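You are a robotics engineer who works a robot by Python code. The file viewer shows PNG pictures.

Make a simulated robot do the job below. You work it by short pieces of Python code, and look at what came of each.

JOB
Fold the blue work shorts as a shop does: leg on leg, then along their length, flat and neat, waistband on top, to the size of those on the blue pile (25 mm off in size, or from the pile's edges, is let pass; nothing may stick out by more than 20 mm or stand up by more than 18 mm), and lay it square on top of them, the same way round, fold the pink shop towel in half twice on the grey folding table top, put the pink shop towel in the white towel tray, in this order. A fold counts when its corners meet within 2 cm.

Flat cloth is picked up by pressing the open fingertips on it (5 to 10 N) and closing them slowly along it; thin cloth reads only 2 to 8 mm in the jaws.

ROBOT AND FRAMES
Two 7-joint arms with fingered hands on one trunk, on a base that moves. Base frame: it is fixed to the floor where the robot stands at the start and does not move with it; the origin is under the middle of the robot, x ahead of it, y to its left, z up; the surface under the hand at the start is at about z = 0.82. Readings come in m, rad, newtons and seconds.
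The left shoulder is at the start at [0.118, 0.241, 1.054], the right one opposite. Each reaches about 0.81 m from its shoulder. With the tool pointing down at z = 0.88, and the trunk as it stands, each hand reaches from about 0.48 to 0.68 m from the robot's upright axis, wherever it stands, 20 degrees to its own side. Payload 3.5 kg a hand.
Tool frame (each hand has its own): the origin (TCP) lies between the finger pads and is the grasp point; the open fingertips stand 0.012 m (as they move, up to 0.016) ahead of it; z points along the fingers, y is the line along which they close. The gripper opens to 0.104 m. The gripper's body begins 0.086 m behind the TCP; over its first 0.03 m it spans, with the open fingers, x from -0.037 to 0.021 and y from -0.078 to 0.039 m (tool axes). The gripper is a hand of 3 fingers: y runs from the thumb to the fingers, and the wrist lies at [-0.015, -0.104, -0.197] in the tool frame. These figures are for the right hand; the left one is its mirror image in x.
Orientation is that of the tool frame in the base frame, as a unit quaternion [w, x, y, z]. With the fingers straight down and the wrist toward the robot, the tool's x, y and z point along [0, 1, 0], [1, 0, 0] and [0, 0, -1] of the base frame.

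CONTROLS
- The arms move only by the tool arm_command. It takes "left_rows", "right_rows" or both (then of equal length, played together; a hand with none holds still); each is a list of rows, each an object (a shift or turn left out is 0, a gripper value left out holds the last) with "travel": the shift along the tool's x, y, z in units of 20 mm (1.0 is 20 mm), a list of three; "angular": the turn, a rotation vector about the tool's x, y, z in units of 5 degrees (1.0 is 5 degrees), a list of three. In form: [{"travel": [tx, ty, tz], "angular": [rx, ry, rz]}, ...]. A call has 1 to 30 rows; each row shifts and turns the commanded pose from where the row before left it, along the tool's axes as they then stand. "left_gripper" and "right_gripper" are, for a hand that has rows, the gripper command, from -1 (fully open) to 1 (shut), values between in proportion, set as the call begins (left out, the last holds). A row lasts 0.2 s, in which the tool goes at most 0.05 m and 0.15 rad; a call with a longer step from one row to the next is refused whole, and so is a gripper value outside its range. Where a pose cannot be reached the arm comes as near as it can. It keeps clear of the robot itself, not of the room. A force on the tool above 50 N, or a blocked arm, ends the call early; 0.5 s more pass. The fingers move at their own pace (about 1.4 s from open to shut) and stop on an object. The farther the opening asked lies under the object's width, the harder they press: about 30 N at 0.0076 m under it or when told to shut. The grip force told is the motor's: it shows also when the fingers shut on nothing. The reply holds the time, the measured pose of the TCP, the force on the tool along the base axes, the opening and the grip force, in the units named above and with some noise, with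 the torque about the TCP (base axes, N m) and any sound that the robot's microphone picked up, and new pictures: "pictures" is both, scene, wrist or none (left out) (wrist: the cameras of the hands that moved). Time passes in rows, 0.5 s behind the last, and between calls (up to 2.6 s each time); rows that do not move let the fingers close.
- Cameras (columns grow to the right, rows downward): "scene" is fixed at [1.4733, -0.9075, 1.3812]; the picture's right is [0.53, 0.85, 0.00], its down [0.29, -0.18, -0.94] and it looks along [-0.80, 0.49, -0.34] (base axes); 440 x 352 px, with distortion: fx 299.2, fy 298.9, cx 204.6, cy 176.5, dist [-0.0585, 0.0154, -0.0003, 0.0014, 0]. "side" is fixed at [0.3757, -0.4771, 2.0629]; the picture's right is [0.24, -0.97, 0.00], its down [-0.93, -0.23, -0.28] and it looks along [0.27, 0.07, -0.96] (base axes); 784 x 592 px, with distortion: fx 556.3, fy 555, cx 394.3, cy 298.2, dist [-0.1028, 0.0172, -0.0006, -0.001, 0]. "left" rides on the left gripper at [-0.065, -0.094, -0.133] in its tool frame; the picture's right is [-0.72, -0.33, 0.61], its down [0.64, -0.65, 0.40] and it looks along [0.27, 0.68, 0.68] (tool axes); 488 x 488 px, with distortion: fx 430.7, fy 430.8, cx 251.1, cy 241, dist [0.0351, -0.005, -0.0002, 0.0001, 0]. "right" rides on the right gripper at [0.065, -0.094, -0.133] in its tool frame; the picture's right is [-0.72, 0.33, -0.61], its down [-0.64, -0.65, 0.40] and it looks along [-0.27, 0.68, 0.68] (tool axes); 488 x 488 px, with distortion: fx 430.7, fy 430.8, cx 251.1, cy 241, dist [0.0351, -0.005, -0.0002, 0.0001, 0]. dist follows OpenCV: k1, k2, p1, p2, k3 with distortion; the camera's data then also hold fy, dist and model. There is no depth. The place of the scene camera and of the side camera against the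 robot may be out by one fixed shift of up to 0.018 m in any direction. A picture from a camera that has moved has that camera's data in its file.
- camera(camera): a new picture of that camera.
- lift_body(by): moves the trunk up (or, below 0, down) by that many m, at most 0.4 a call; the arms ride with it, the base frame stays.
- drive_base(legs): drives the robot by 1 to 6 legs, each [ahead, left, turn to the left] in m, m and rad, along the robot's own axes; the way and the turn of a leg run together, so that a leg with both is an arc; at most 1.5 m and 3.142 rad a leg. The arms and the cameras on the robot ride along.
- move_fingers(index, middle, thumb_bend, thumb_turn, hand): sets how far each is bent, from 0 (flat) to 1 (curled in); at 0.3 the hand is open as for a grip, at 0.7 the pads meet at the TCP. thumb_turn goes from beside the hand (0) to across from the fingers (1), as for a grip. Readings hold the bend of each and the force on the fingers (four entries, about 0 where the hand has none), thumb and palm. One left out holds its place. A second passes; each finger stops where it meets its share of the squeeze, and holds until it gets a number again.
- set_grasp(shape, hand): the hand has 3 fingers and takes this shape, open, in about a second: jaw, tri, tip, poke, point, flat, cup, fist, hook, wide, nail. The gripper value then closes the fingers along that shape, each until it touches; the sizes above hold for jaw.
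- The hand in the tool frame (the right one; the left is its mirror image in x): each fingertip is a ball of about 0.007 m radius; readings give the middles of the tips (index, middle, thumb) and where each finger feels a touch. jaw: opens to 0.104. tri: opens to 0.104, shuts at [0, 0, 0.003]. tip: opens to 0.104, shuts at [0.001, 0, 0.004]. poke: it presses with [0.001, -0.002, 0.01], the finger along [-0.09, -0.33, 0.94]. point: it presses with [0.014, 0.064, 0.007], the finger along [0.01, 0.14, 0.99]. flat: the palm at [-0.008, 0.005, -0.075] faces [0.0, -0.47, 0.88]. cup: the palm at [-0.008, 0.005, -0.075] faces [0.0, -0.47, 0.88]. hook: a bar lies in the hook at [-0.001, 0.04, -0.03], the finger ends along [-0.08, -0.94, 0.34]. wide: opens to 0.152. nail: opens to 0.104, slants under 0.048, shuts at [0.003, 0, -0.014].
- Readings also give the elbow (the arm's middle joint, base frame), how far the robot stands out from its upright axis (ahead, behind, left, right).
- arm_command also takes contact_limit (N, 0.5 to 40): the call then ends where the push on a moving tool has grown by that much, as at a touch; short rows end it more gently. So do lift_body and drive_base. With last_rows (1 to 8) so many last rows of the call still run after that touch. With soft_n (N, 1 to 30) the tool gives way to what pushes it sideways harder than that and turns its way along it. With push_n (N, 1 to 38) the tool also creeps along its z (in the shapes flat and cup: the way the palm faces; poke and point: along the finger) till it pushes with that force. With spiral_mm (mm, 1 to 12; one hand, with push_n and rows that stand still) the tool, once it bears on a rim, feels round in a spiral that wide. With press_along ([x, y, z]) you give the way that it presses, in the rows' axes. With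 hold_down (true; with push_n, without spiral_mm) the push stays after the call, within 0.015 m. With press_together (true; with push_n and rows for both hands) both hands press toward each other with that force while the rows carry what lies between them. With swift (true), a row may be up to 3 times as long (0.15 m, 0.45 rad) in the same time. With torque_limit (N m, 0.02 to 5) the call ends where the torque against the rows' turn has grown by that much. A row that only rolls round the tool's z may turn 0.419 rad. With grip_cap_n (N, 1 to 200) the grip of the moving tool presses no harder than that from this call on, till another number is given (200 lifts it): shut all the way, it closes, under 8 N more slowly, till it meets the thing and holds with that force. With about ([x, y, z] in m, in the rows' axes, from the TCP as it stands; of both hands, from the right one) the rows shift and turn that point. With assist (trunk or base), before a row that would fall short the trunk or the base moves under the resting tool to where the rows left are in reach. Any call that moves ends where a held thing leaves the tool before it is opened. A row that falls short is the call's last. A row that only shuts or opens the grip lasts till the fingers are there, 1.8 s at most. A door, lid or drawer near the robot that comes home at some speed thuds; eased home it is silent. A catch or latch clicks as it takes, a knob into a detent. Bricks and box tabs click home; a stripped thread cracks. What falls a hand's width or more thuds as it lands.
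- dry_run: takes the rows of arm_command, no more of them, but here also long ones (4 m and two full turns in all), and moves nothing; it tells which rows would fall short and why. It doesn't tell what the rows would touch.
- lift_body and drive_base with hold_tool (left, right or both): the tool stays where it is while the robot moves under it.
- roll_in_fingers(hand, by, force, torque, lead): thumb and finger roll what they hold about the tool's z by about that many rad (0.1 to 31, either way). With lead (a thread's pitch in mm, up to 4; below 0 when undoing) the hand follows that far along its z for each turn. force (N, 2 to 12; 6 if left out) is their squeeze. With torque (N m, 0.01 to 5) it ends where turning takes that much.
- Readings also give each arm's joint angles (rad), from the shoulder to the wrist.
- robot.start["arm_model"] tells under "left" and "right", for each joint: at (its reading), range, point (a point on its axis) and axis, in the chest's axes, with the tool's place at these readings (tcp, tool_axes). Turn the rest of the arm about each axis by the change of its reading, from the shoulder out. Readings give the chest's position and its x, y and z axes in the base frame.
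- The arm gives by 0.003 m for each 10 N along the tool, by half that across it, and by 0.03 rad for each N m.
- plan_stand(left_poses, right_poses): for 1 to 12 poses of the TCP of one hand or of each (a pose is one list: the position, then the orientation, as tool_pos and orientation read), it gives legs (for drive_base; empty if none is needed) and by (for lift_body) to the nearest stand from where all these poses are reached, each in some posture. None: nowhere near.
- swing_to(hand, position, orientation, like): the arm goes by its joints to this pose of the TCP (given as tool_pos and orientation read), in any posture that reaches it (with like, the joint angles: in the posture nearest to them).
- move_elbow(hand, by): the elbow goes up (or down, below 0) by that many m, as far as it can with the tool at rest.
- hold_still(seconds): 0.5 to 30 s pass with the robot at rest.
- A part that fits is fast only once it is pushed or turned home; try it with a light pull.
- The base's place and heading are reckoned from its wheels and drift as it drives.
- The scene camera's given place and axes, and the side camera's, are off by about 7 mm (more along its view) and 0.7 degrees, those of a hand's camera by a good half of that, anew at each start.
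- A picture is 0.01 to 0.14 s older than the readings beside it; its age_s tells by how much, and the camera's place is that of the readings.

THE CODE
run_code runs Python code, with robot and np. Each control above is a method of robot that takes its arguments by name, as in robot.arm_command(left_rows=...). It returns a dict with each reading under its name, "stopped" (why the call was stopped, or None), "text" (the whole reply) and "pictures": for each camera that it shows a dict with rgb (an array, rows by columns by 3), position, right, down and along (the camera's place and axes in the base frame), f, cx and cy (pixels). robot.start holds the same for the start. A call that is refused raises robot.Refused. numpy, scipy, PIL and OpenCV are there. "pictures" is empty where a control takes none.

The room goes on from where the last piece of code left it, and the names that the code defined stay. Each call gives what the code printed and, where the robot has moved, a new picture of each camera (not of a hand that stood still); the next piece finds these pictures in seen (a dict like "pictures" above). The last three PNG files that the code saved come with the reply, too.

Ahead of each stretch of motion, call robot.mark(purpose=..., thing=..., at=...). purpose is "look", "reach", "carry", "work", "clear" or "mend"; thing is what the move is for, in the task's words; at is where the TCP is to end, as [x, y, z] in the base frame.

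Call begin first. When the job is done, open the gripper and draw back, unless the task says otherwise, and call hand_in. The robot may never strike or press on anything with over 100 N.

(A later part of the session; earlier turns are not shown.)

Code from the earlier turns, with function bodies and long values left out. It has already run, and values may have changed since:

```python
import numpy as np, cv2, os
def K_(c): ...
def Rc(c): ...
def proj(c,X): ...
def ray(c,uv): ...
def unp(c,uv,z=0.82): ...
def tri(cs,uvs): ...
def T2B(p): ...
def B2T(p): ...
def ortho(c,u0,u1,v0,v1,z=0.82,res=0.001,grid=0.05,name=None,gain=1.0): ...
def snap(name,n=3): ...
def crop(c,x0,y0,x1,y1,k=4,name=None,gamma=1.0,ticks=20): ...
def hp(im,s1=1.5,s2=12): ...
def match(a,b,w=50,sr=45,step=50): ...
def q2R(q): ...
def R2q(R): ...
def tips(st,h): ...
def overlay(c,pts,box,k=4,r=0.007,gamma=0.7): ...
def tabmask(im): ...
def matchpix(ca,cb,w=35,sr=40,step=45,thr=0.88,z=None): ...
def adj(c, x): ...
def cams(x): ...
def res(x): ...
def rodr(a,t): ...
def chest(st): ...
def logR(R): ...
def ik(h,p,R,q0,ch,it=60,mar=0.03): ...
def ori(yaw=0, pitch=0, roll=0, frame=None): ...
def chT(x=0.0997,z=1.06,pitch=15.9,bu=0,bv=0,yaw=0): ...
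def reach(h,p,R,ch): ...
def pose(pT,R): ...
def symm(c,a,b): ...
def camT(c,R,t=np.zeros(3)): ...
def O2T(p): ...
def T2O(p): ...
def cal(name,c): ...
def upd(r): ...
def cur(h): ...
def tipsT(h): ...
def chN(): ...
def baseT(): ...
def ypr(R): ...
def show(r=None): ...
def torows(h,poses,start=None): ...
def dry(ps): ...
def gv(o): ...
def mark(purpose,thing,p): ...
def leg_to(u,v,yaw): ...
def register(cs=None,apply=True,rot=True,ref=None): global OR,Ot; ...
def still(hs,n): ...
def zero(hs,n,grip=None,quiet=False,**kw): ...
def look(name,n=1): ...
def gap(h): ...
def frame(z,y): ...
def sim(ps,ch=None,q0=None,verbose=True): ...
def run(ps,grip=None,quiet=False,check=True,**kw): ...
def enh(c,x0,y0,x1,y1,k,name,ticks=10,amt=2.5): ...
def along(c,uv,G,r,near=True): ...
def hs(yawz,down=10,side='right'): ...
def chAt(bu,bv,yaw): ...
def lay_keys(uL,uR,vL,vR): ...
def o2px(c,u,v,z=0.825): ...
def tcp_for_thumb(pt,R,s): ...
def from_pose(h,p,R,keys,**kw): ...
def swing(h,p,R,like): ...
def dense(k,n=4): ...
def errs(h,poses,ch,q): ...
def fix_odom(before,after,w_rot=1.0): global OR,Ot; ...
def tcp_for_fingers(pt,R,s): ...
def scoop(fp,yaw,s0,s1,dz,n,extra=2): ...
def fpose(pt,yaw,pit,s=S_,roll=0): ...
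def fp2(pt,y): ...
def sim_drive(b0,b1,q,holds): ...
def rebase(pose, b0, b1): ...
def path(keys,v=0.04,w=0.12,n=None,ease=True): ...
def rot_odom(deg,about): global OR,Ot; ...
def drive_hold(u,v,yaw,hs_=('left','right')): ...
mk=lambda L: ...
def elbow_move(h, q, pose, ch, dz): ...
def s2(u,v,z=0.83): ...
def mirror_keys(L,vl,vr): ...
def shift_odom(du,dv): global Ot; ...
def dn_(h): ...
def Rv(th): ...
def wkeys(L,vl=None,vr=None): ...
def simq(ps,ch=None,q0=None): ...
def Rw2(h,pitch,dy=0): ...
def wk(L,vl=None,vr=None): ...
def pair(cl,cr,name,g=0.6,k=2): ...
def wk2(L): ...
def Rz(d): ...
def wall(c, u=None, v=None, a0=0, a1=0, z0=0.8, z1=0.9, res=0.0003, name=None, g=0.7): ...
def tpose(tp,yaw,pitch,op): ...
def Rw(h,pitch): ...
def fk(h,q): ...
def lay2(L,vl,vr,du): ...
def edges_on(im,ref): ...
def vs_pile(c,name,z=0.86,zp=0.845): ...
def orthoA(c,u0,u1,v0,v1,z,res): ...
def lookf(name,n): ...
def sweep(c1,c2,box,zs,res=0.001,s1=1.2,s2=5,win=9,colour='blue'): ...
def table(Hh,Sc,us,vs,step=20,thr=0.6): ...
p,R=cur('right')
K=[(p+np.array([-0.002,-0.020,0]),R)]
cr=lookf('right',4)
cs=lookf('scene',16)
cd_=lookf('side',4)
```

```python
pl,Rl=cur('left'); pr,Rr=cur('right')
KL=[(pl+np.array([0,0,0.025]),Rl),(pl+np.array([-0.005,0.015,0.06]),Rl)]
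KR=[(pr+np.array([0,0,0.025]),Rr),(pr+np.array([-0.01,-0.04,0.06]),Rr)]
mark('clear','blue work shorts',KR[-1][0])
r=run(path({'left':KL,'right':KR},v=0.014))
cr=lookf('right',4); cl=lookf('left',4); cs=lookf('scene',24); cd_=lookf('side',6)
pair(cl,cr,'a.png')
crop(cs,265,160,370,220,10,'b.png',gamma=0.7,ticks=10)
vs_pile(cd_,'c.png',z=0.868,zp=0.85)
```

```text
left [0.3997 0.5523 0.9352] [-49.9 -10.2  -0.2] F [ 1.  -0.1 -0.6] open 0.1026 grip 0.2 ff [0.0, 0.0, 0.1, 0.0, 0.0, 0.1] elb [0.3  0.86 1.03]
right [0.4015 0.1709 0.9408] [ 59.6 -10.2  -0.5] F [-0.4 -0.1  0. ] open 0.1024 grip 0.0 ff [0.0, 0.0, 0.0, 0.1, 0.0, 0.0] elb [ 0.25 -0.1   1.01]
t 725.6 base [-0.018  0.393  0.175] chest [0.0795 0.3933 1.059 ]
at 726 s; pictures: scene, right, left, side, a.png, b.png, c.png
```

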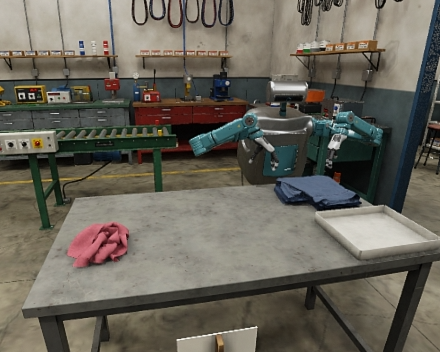

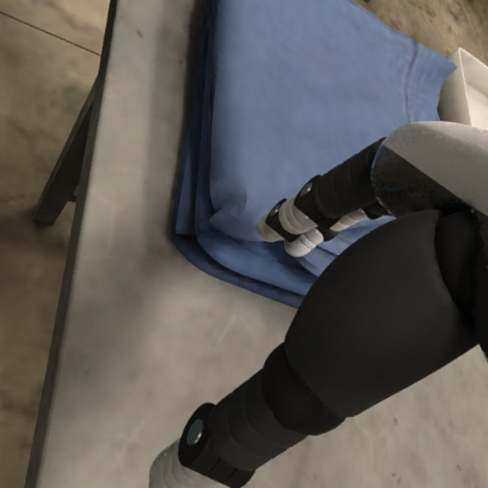

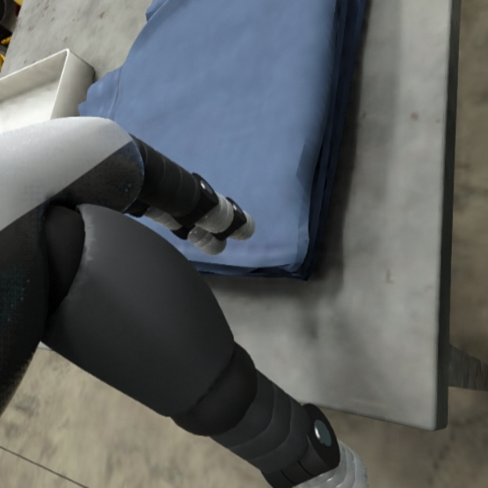

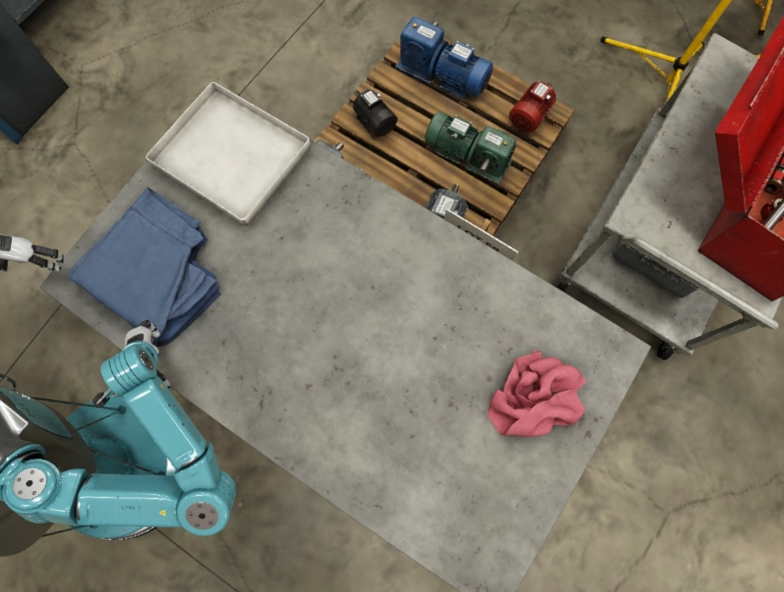

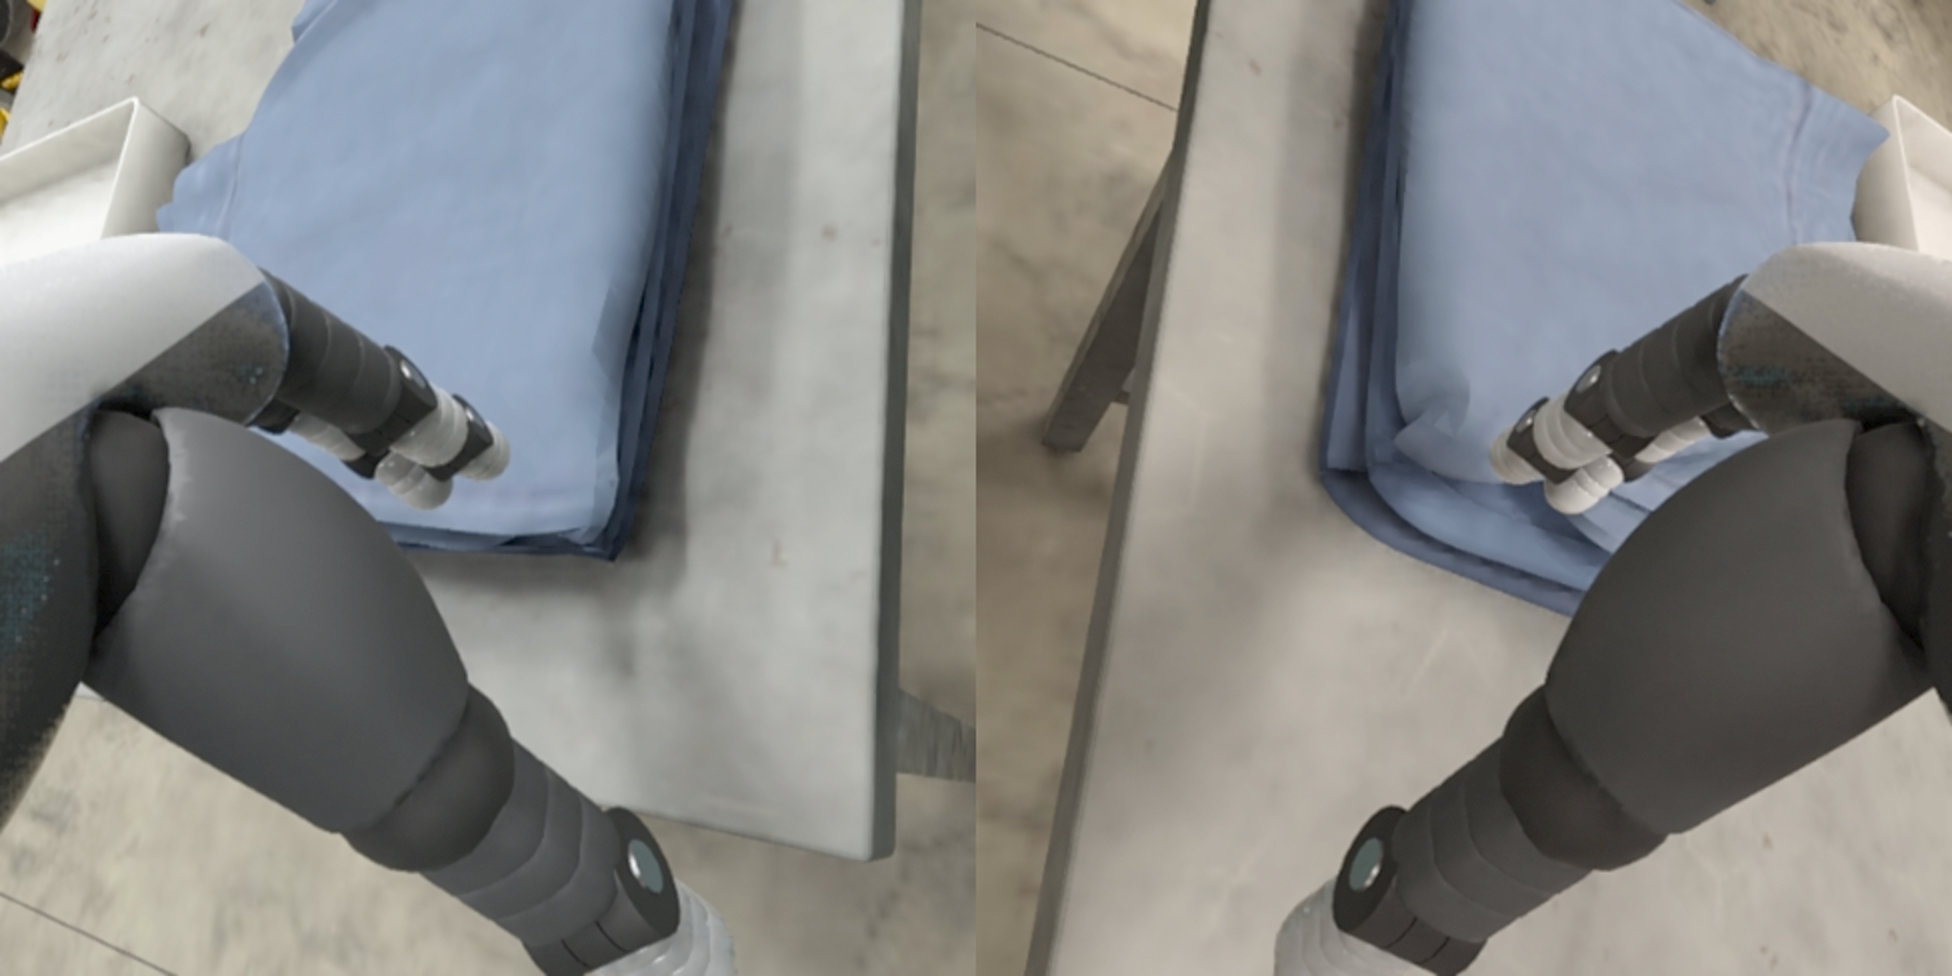

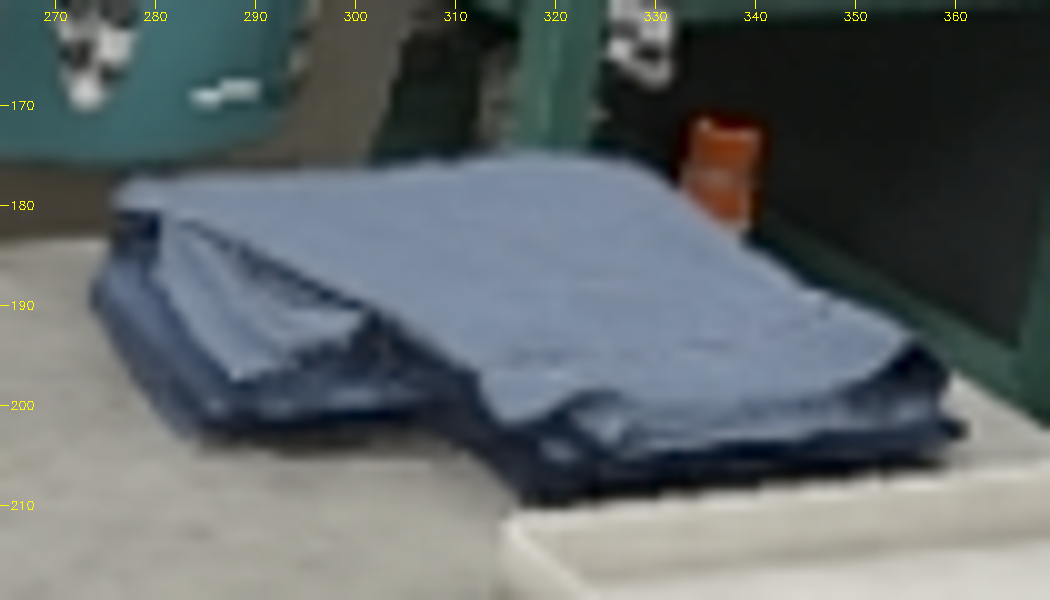

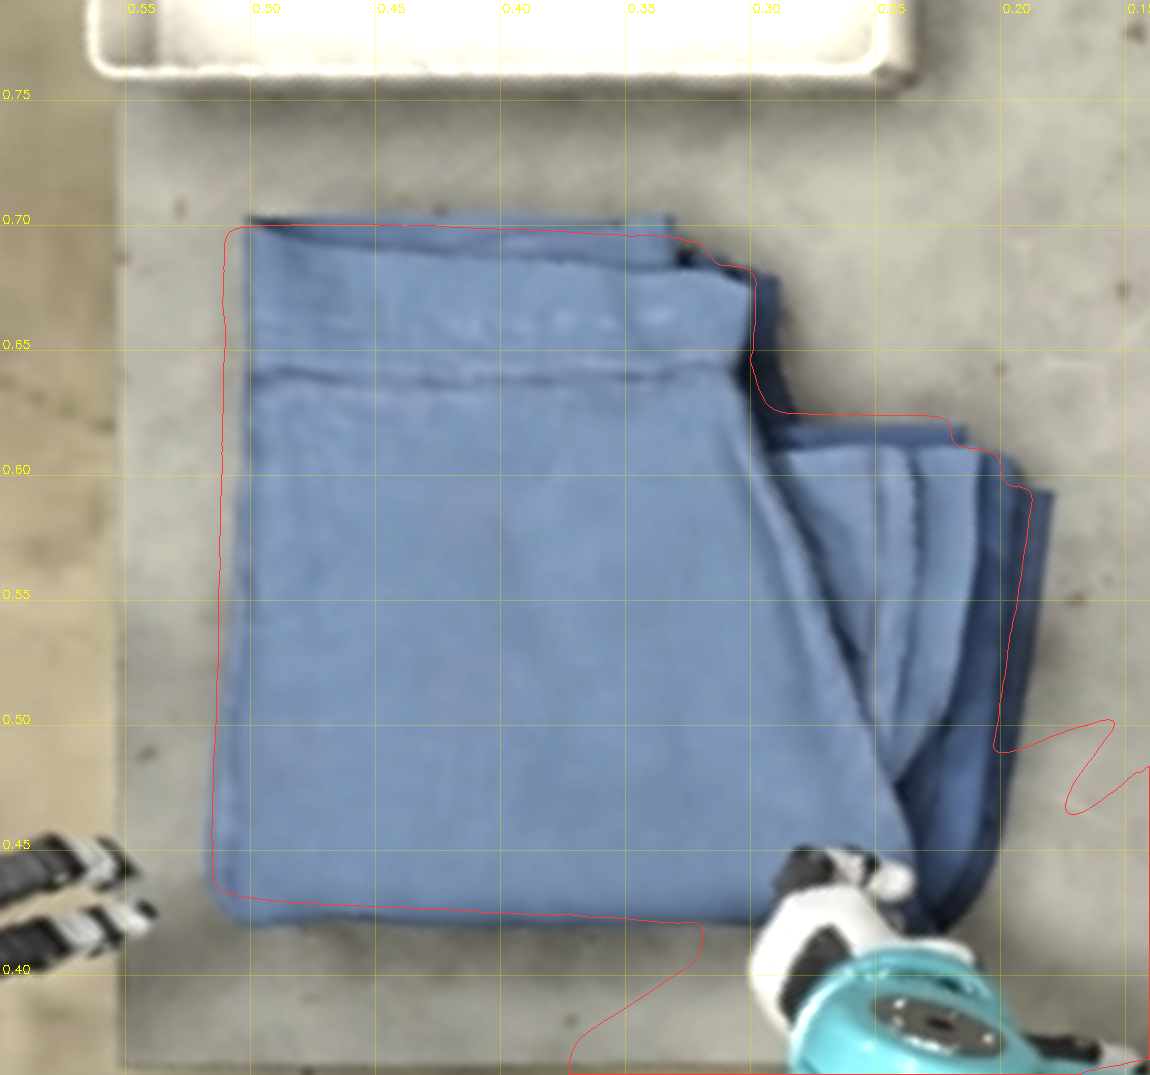

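```python
wall(cs,u=0.44,a0=0.18,a1=0.56,z0=0.81,z1=0.92,res=0.0004,name='a.png',g=0.7)
enh(cr,380,20,488,130,8,'b.png',amt=1.3)
enh(cd_,130,175,215,250,10,'c.png',amt=1.8)
print(tri([cr,cs],[(456.5,66),(356.2,193.8)]))
print(tri([cr,cd_],[(456.5,66),(148.5,187.5)]))
H,S,us,vs=sweep(cl,cr,(0.41,0.70,0.22,0.53),np.arange(0.855,0.90,0.001),colour='blue')[:4] if False else (None,)*4
```

```text
(array([0.6998, 0.4799, 0.8864]), [0.0005, 0.0005])
(array([0.7006, 0.4825, 0.8861]), [0.0019, 0.0019])
at 726 s; pictures: a.png, b.png, c.png
```

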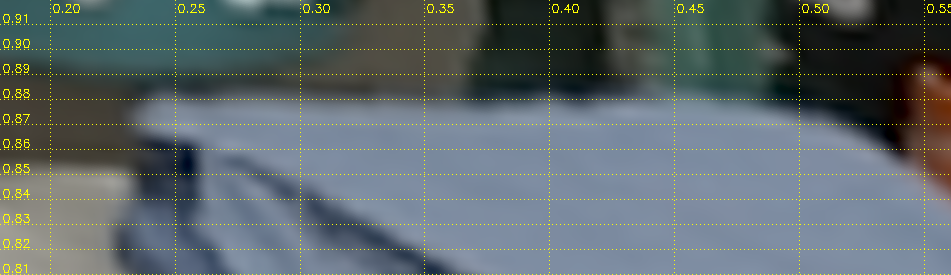

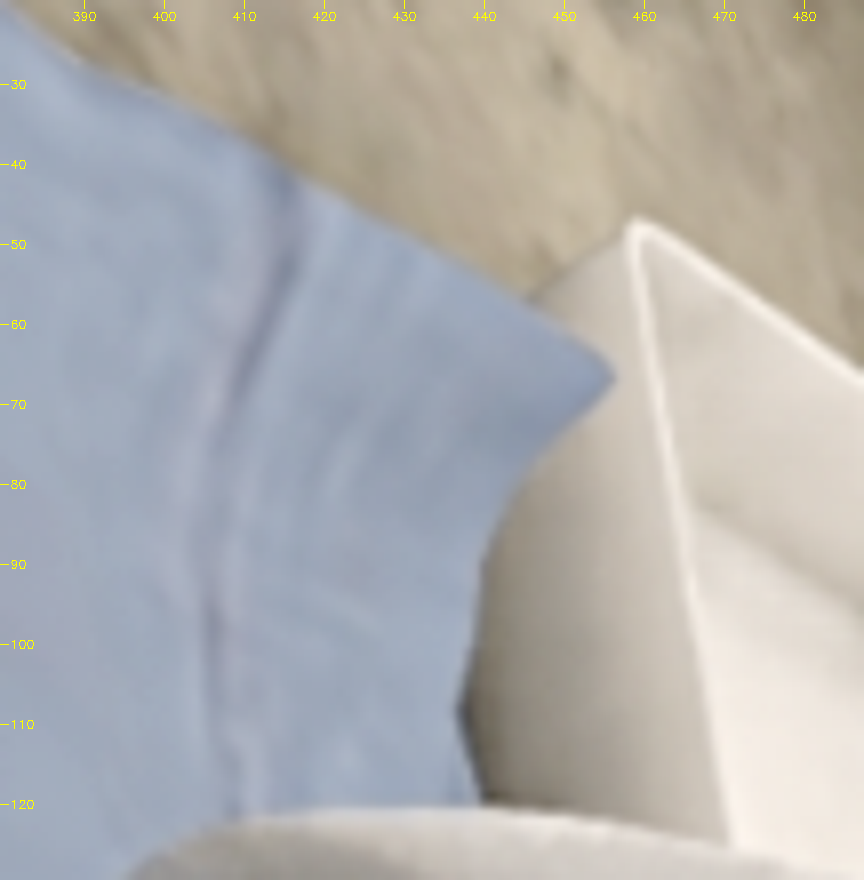

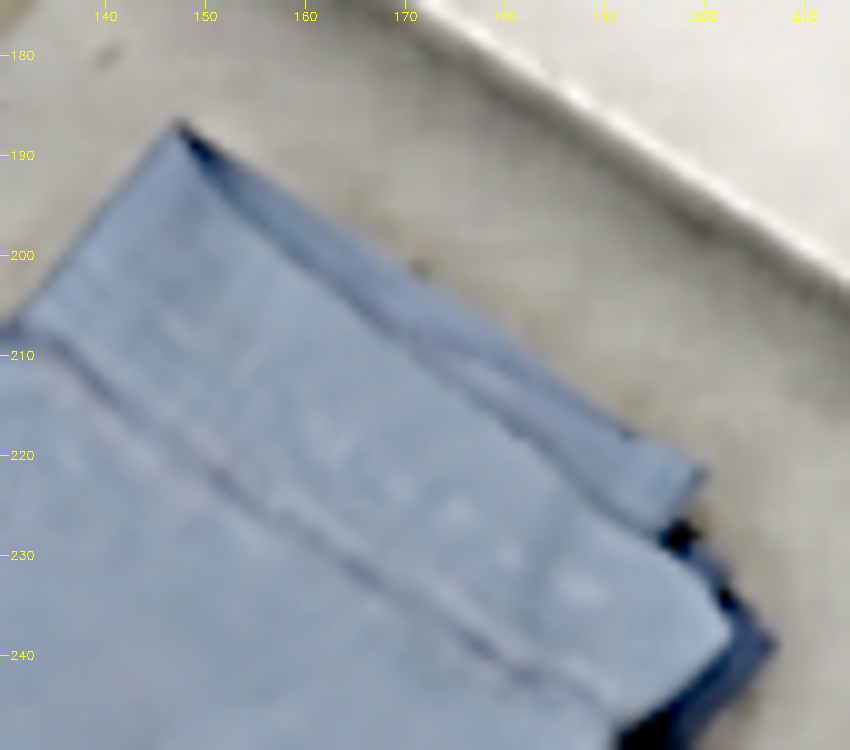

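```python
K=[fpose((0.56,0.49,0.925),-47,-10),fpose((0.683,0.478,0.905),-45,-10),fpose((0.683,0.478,0.876),-45,-10)]
ps=path({'left':K},v=0.028)
print(simq(ps)[1])
mark('reach','blue work shorts',K[-1][0])
r=run(ps)
mark('work','blue work shorts',K[-1][0])
r=zero(['left'],10,push_n=5,press_along=dn_('left'),hold_down=True)
print(tipsT('left'))
cr=lookf('right',4); cl=lookf('left',4); cs=lookf('scene',24); cd_=lookf('side',6)
pair(cl,cr,'a.png')
crop(cs,265,160,370,220,10,'b.png',gamma=0.7,ticks=10)
vs_pile(cd_,'c.png',z=0.868,zp=0.85)
```

```text
sim left err 0.0003 lowest joint over table 1.025 q [ 1.71  0.41 -1.12  1.2   1.33 -1.41 -0.07] elbow [0.38 0.73 1.03]

left [0.6431 0.5173 0.8918] [-45.4  -9.8   0.1] F [-0.  -0.2  0.6] open 0.1026 grip 0.1 ff [0.0, 0.0, 0.0, 0.0, 0.1, 0.0] elb [0.38 0.73 1.03]
right [0.4016 0.1711 0.9407] [ 59.6 -10.2  -0.5] F [ 0.6  0.4 -0.3] open 0.1024 grip 0.0 ff [0.0, 0.1, 0.0, 0.1, 0.0, 0.1] elb [ 0.25 -0.1   1.01]
t 728.3 base [-0.018  0.393  0.175] chest [0.0786 0.3935 1.0588]
left [0.6439 0.519  0.8752] [-45.2  -9.5   0.2] F [-0.2  0.8  3.7] open 0.104 grip 0.0 ff [0.1, 0.0, 0.0, 0.0, 0.0, 0.0] elb [0.38 0.73 1.02]
right [0.4014 0.1712 0.9407] [ 59.6 -10.2  -0.5] F [-0.6 -0.1 -1.1] open 0.1024 grip 0.0 ff [0.0, 0.0, 0.0, 0.1, 0.0, 0.0] elb [ 0.25 -0.1   1.01]
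t 730.6 base [-0.018  0.393  0.175] chest [0.0783 0.3936 1.0589]
[[0.682  0.4727 0.8631]
 [0.692  0.4852 0.8615]
 [0.6017 0.5612 0.8825]]
at 731 s; pictures: scene, left, side, a.png, b.png, c.png
```

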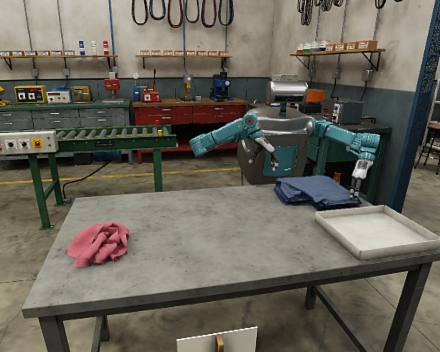

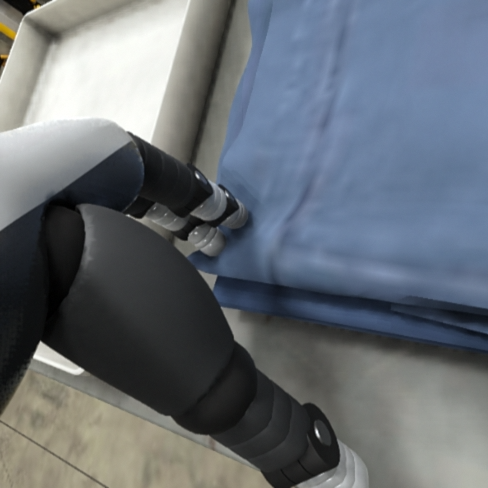

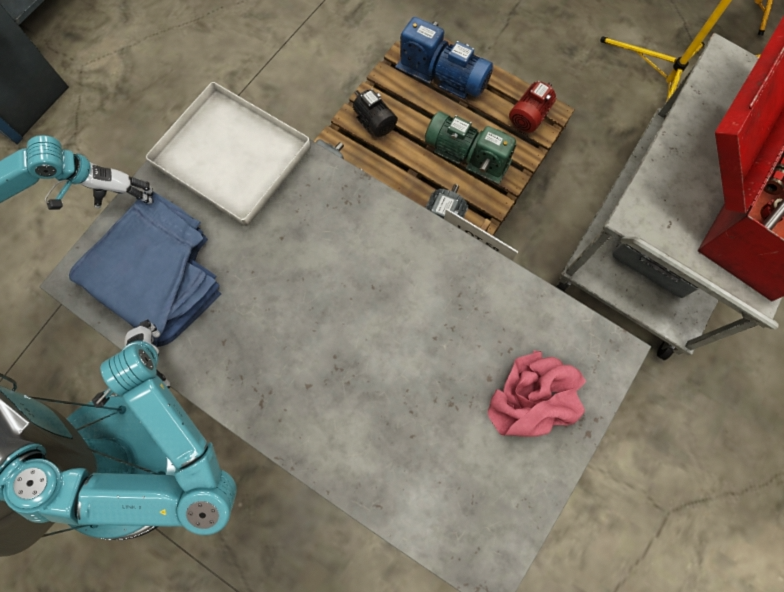

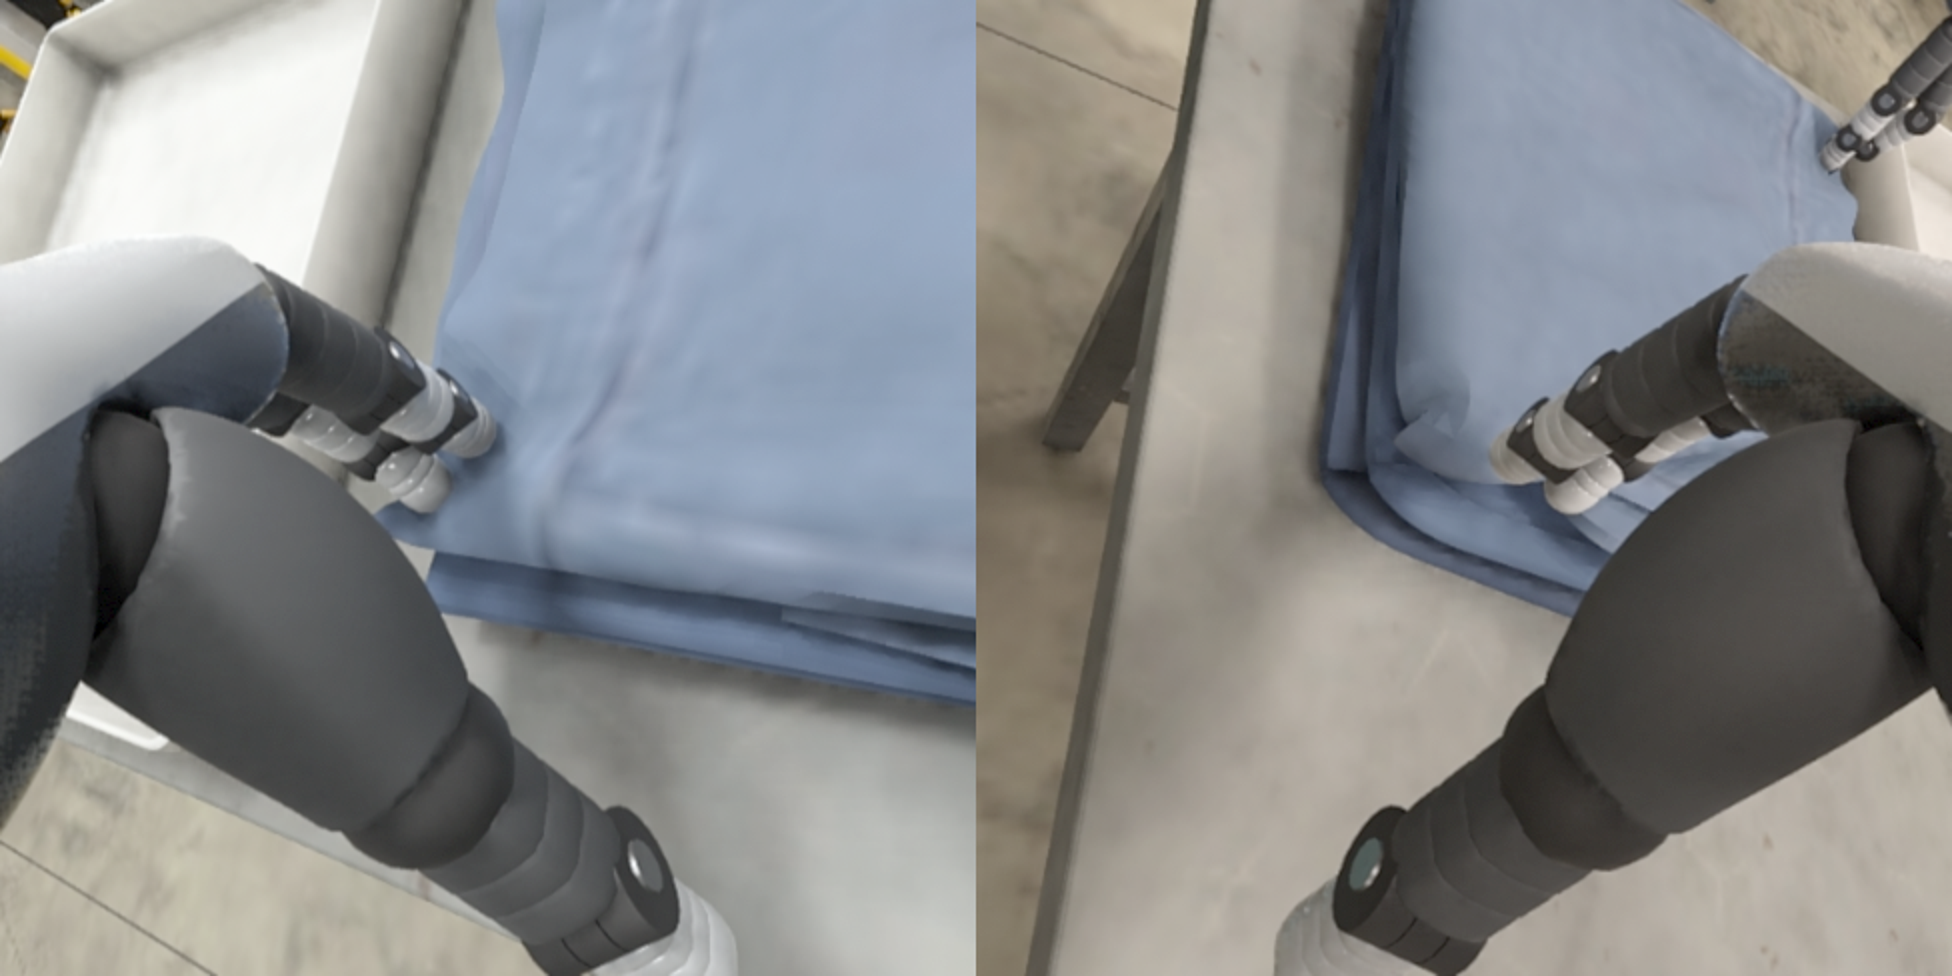

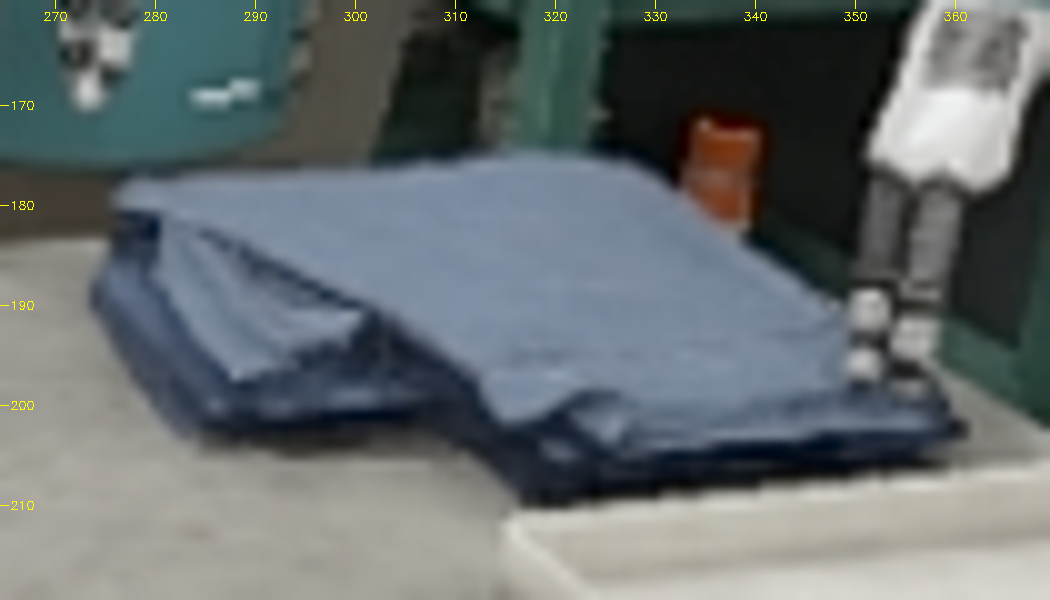

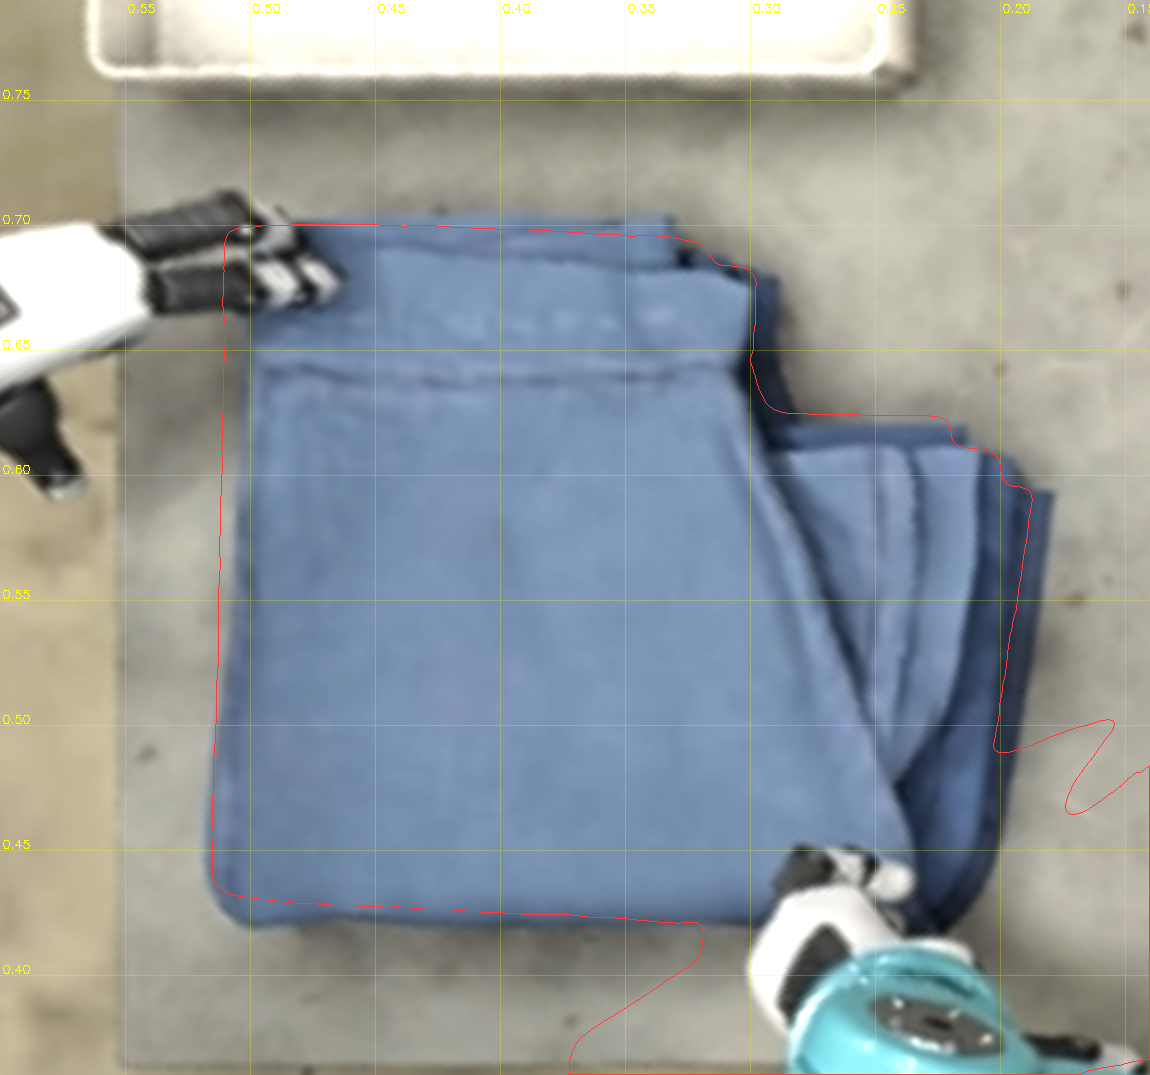

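```python
p,R=cur('left')
K=[(p+np.array([-0.002,0.009,0]),R)]
mark('work','blue work shorts',K[-1][0])
r=run(path({'left':K},n=5,ease=False),push_n=5,press_along=dn_('left'))
print(tipsT('left'))
p,R=cur('left')
K=[(p+np.array([0,0.001,0.025]),R),(p+np.array([-0.04,0.02,0.06]),R)]
mark('clear','blue work shorts',K[-1][0])
r=run(path({'left':K},v=0.016))
cr=lookf('right',4); cl=lookf('left',4); cs=lookf('scene',24); cd_=lookf('side',6)
pair(cl,cr,'a.png')
crop(cs,265,160,370,220,10,'b.png',gamma=0.7,ticks=10)
vs_pile(cd_,'c.png',z=0.868,zp=0.85)
```

```text
left [0.6416 0.5249 0.8739] [-45.6  -8.9   0. ] F [ 0.9 -2.1  4.7] open 0.1008 grip 0.2 ff [0.0, 0.0, 0.0, 0.0, 0.0, 0.0] elb [0.38 0.74 1.01]
right [0.4014 0.1708 0.9406] [ 59.6 -10.2  -0.5] F [ 0.8 -1.1  0.2] open 0.1024 grip 0.2 ff [0.1, 0.0, 0.0, 0.1, 0.1, 0.0] elb [ 0.25 -0.1   1.01]
t 732.1 base [-0.018  0.393  0.175] chest [0.0783 0.3932 1.0589]
[[0.6754 0.4806 0.8619]
 [0.6916 0.4912 0.8607]
 [0.5997 0.5673 0.8806]]
left [0.6013 0.5471 0.9345] [-45.2  -9.6  -0. ] F [-0.7  0.2 -0.7] open 0.104 grip 0.0 ff [0.0, 0.0, 0.0, 0.0, 0.0, 0.0] elb [0.37 0.77 1.03]
right [0.4016 0.1712 0.9407] [ 59.7 -10.1  -0.4] F [0.5 0.3 0.3] open 0.1024 grip 0.0 ff [0.0, 0.0, 0.1, 0.0, 0.1, 0.0] elb [ 0.25 -0.1   1.01]
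t 734.0 base [-0.018  0.393  0.175] chest [0.0786 0.3936 1.0588]
at 734 s; pictures: scene, left, side, a.png, b.png, c.png
```

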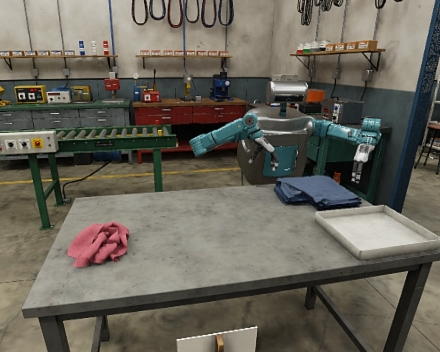

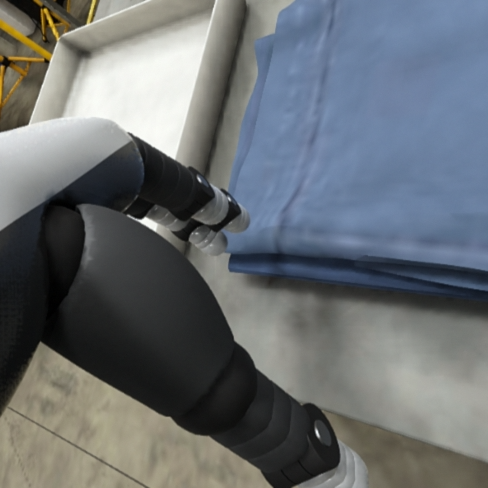

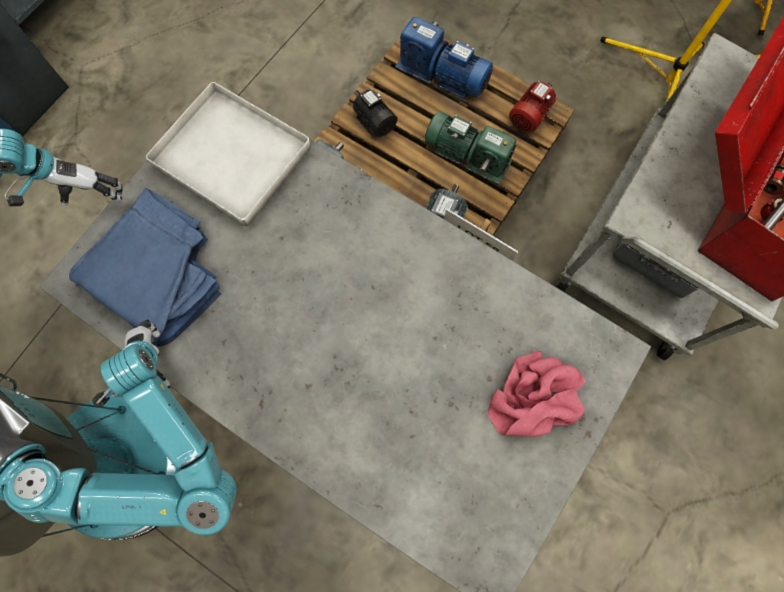

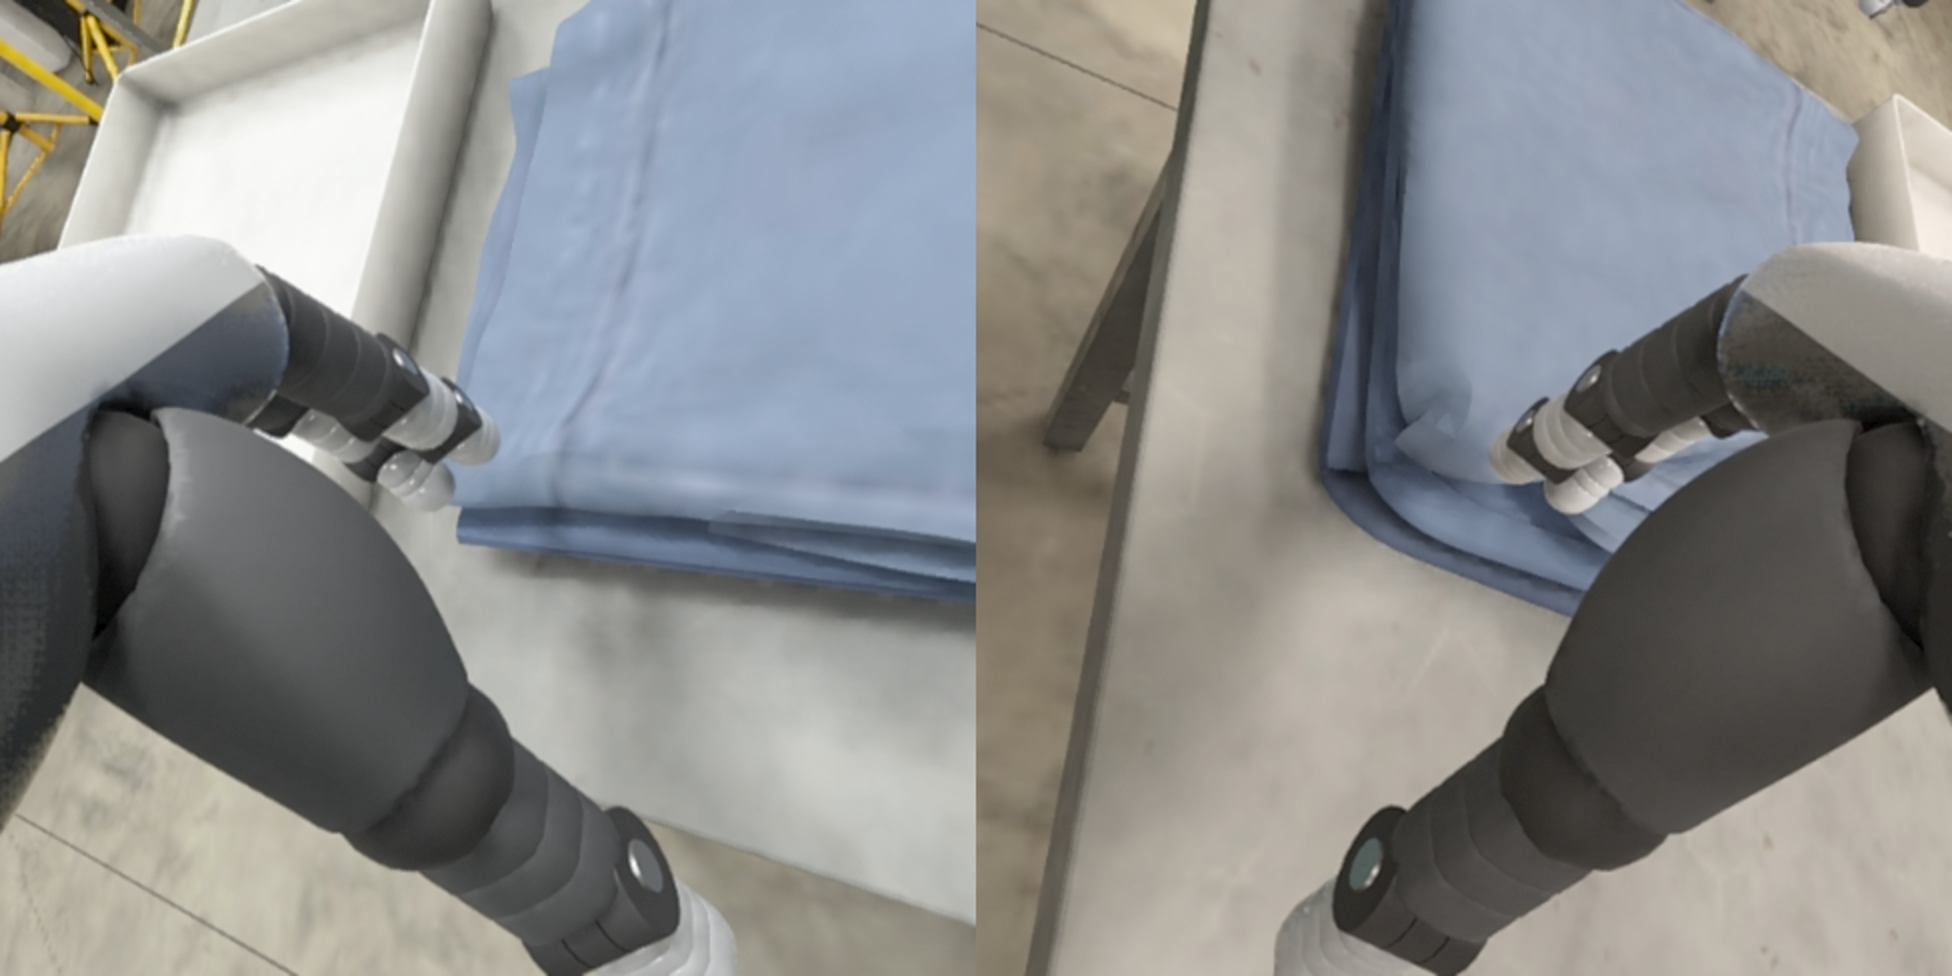

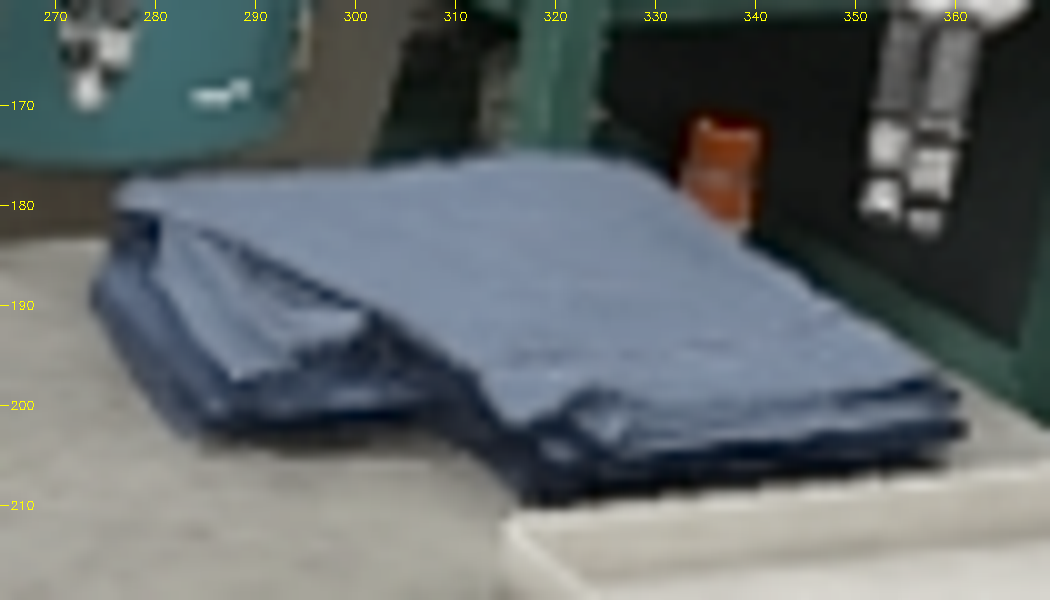

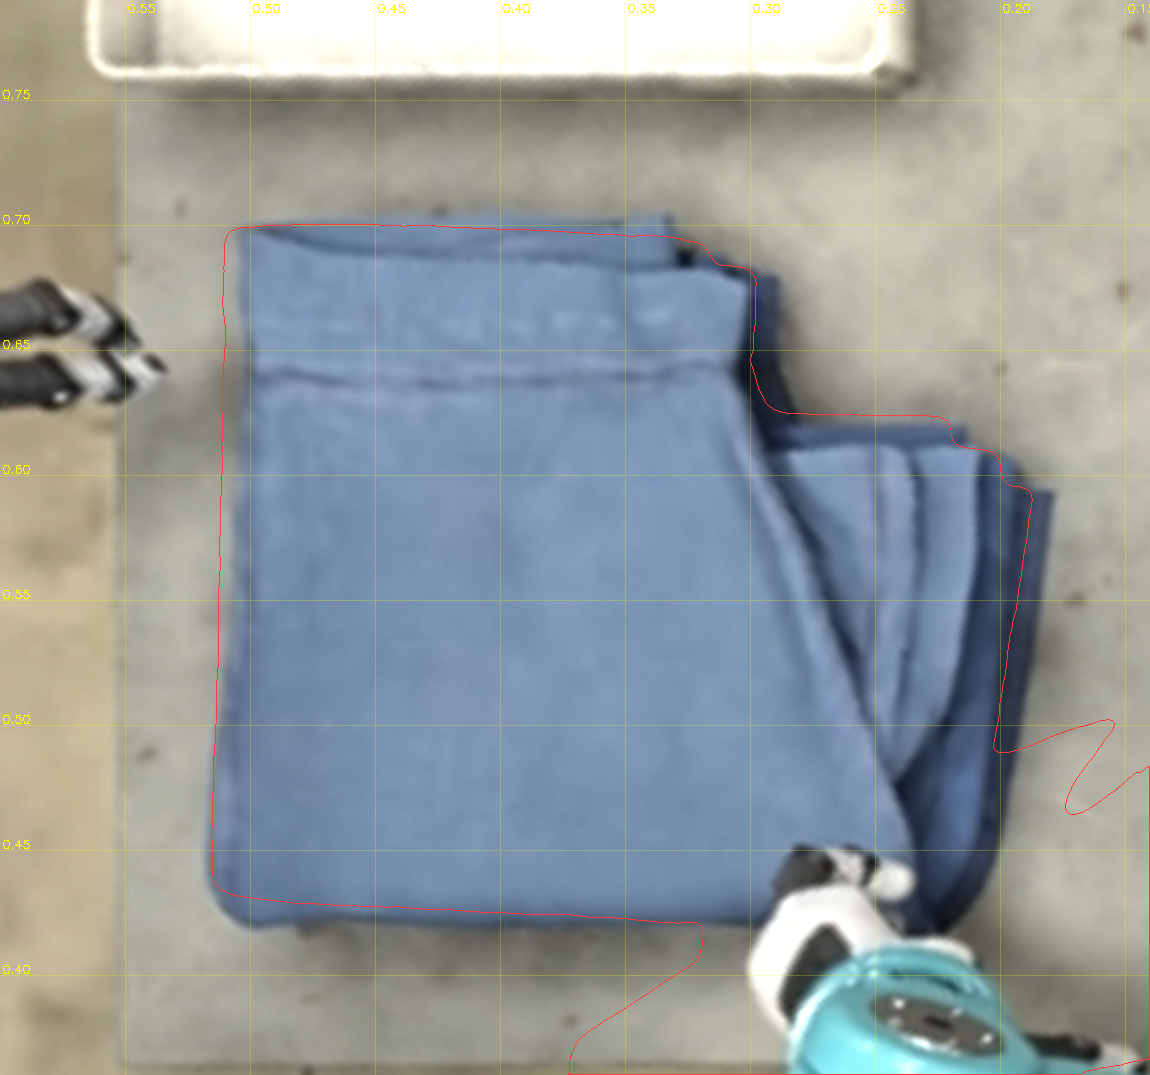

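```python
H_,S__,us_,vs_=sweep(cl,cr,(0.42,0.71,0.24,0.53),np.arange(0.855,0.90,0.001),colour='blue')
table(H_,S__,us_,vs_,step=20,thr=0.55)
SHORTS_DONE=cd_; SHORTS_DONE_S=cs
cd_=lookf('side',16)
ortho(cd_,0.62,0.98,-0.72,-0.36,z=0.84,res=0.00035,grid=0.05,name='a.png',gain=1.2)
crop(cs,55,210,145,280,11,'b.png',gamma=0.8,ticks=10)
enh(cd_,475,335,600,450,9,'c.png',amt=1.6)
```

```text
0.52 0.50 0.48 0.46 0.44 0.42 0.40 0.38 0.36 0.34 0.32 0.30 0.28 0.26 0.24
0.70     .    .    .    .    .    .    .    .    .    .    .    .    .    .    .
0.68     .    .    .    .    .    .    .    .    .    .    .    .    .    .    .
0.66     .    .  870  862  862  862    .    .    .    .    .    .    .    .    .
0.64     .    .  872  865  862  861    .    .    .    .    .    .    .    .    .
0.62     .    .  872  866  863  862    .    .    .    .    .    .    .    .    .
0.60     .  864  873  869    .    .    .  873    .    .    .    .    .    .    .
0.58     .    .  873  868  870  870  870  873  871    .    .    .    .    .    .
0.56     .    .    .    .  869  870  870  872    .    .    .    .    .    .    .
0.54     .    .    .    .    .    .    .    .    .    .    .    .    .    .    .
0.52     .    .    .    .    .    .    .    .    .    .    .    .    .    .    .
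0.50     .    .    .    .    .    .    .    .    .    .    .    .    .    .    .
0.48     .    .    .    .    .    .    .    .    .    .    .    .    .    .    .
0.46     .    .    .    .    .    .    .    .    .    .    .    .    .    .    .
0.44     .    .    .    .    .    .    .    .    .    .    .    .    .    .    .
at 734 s; pictures: a.png, b.png, c.png
```

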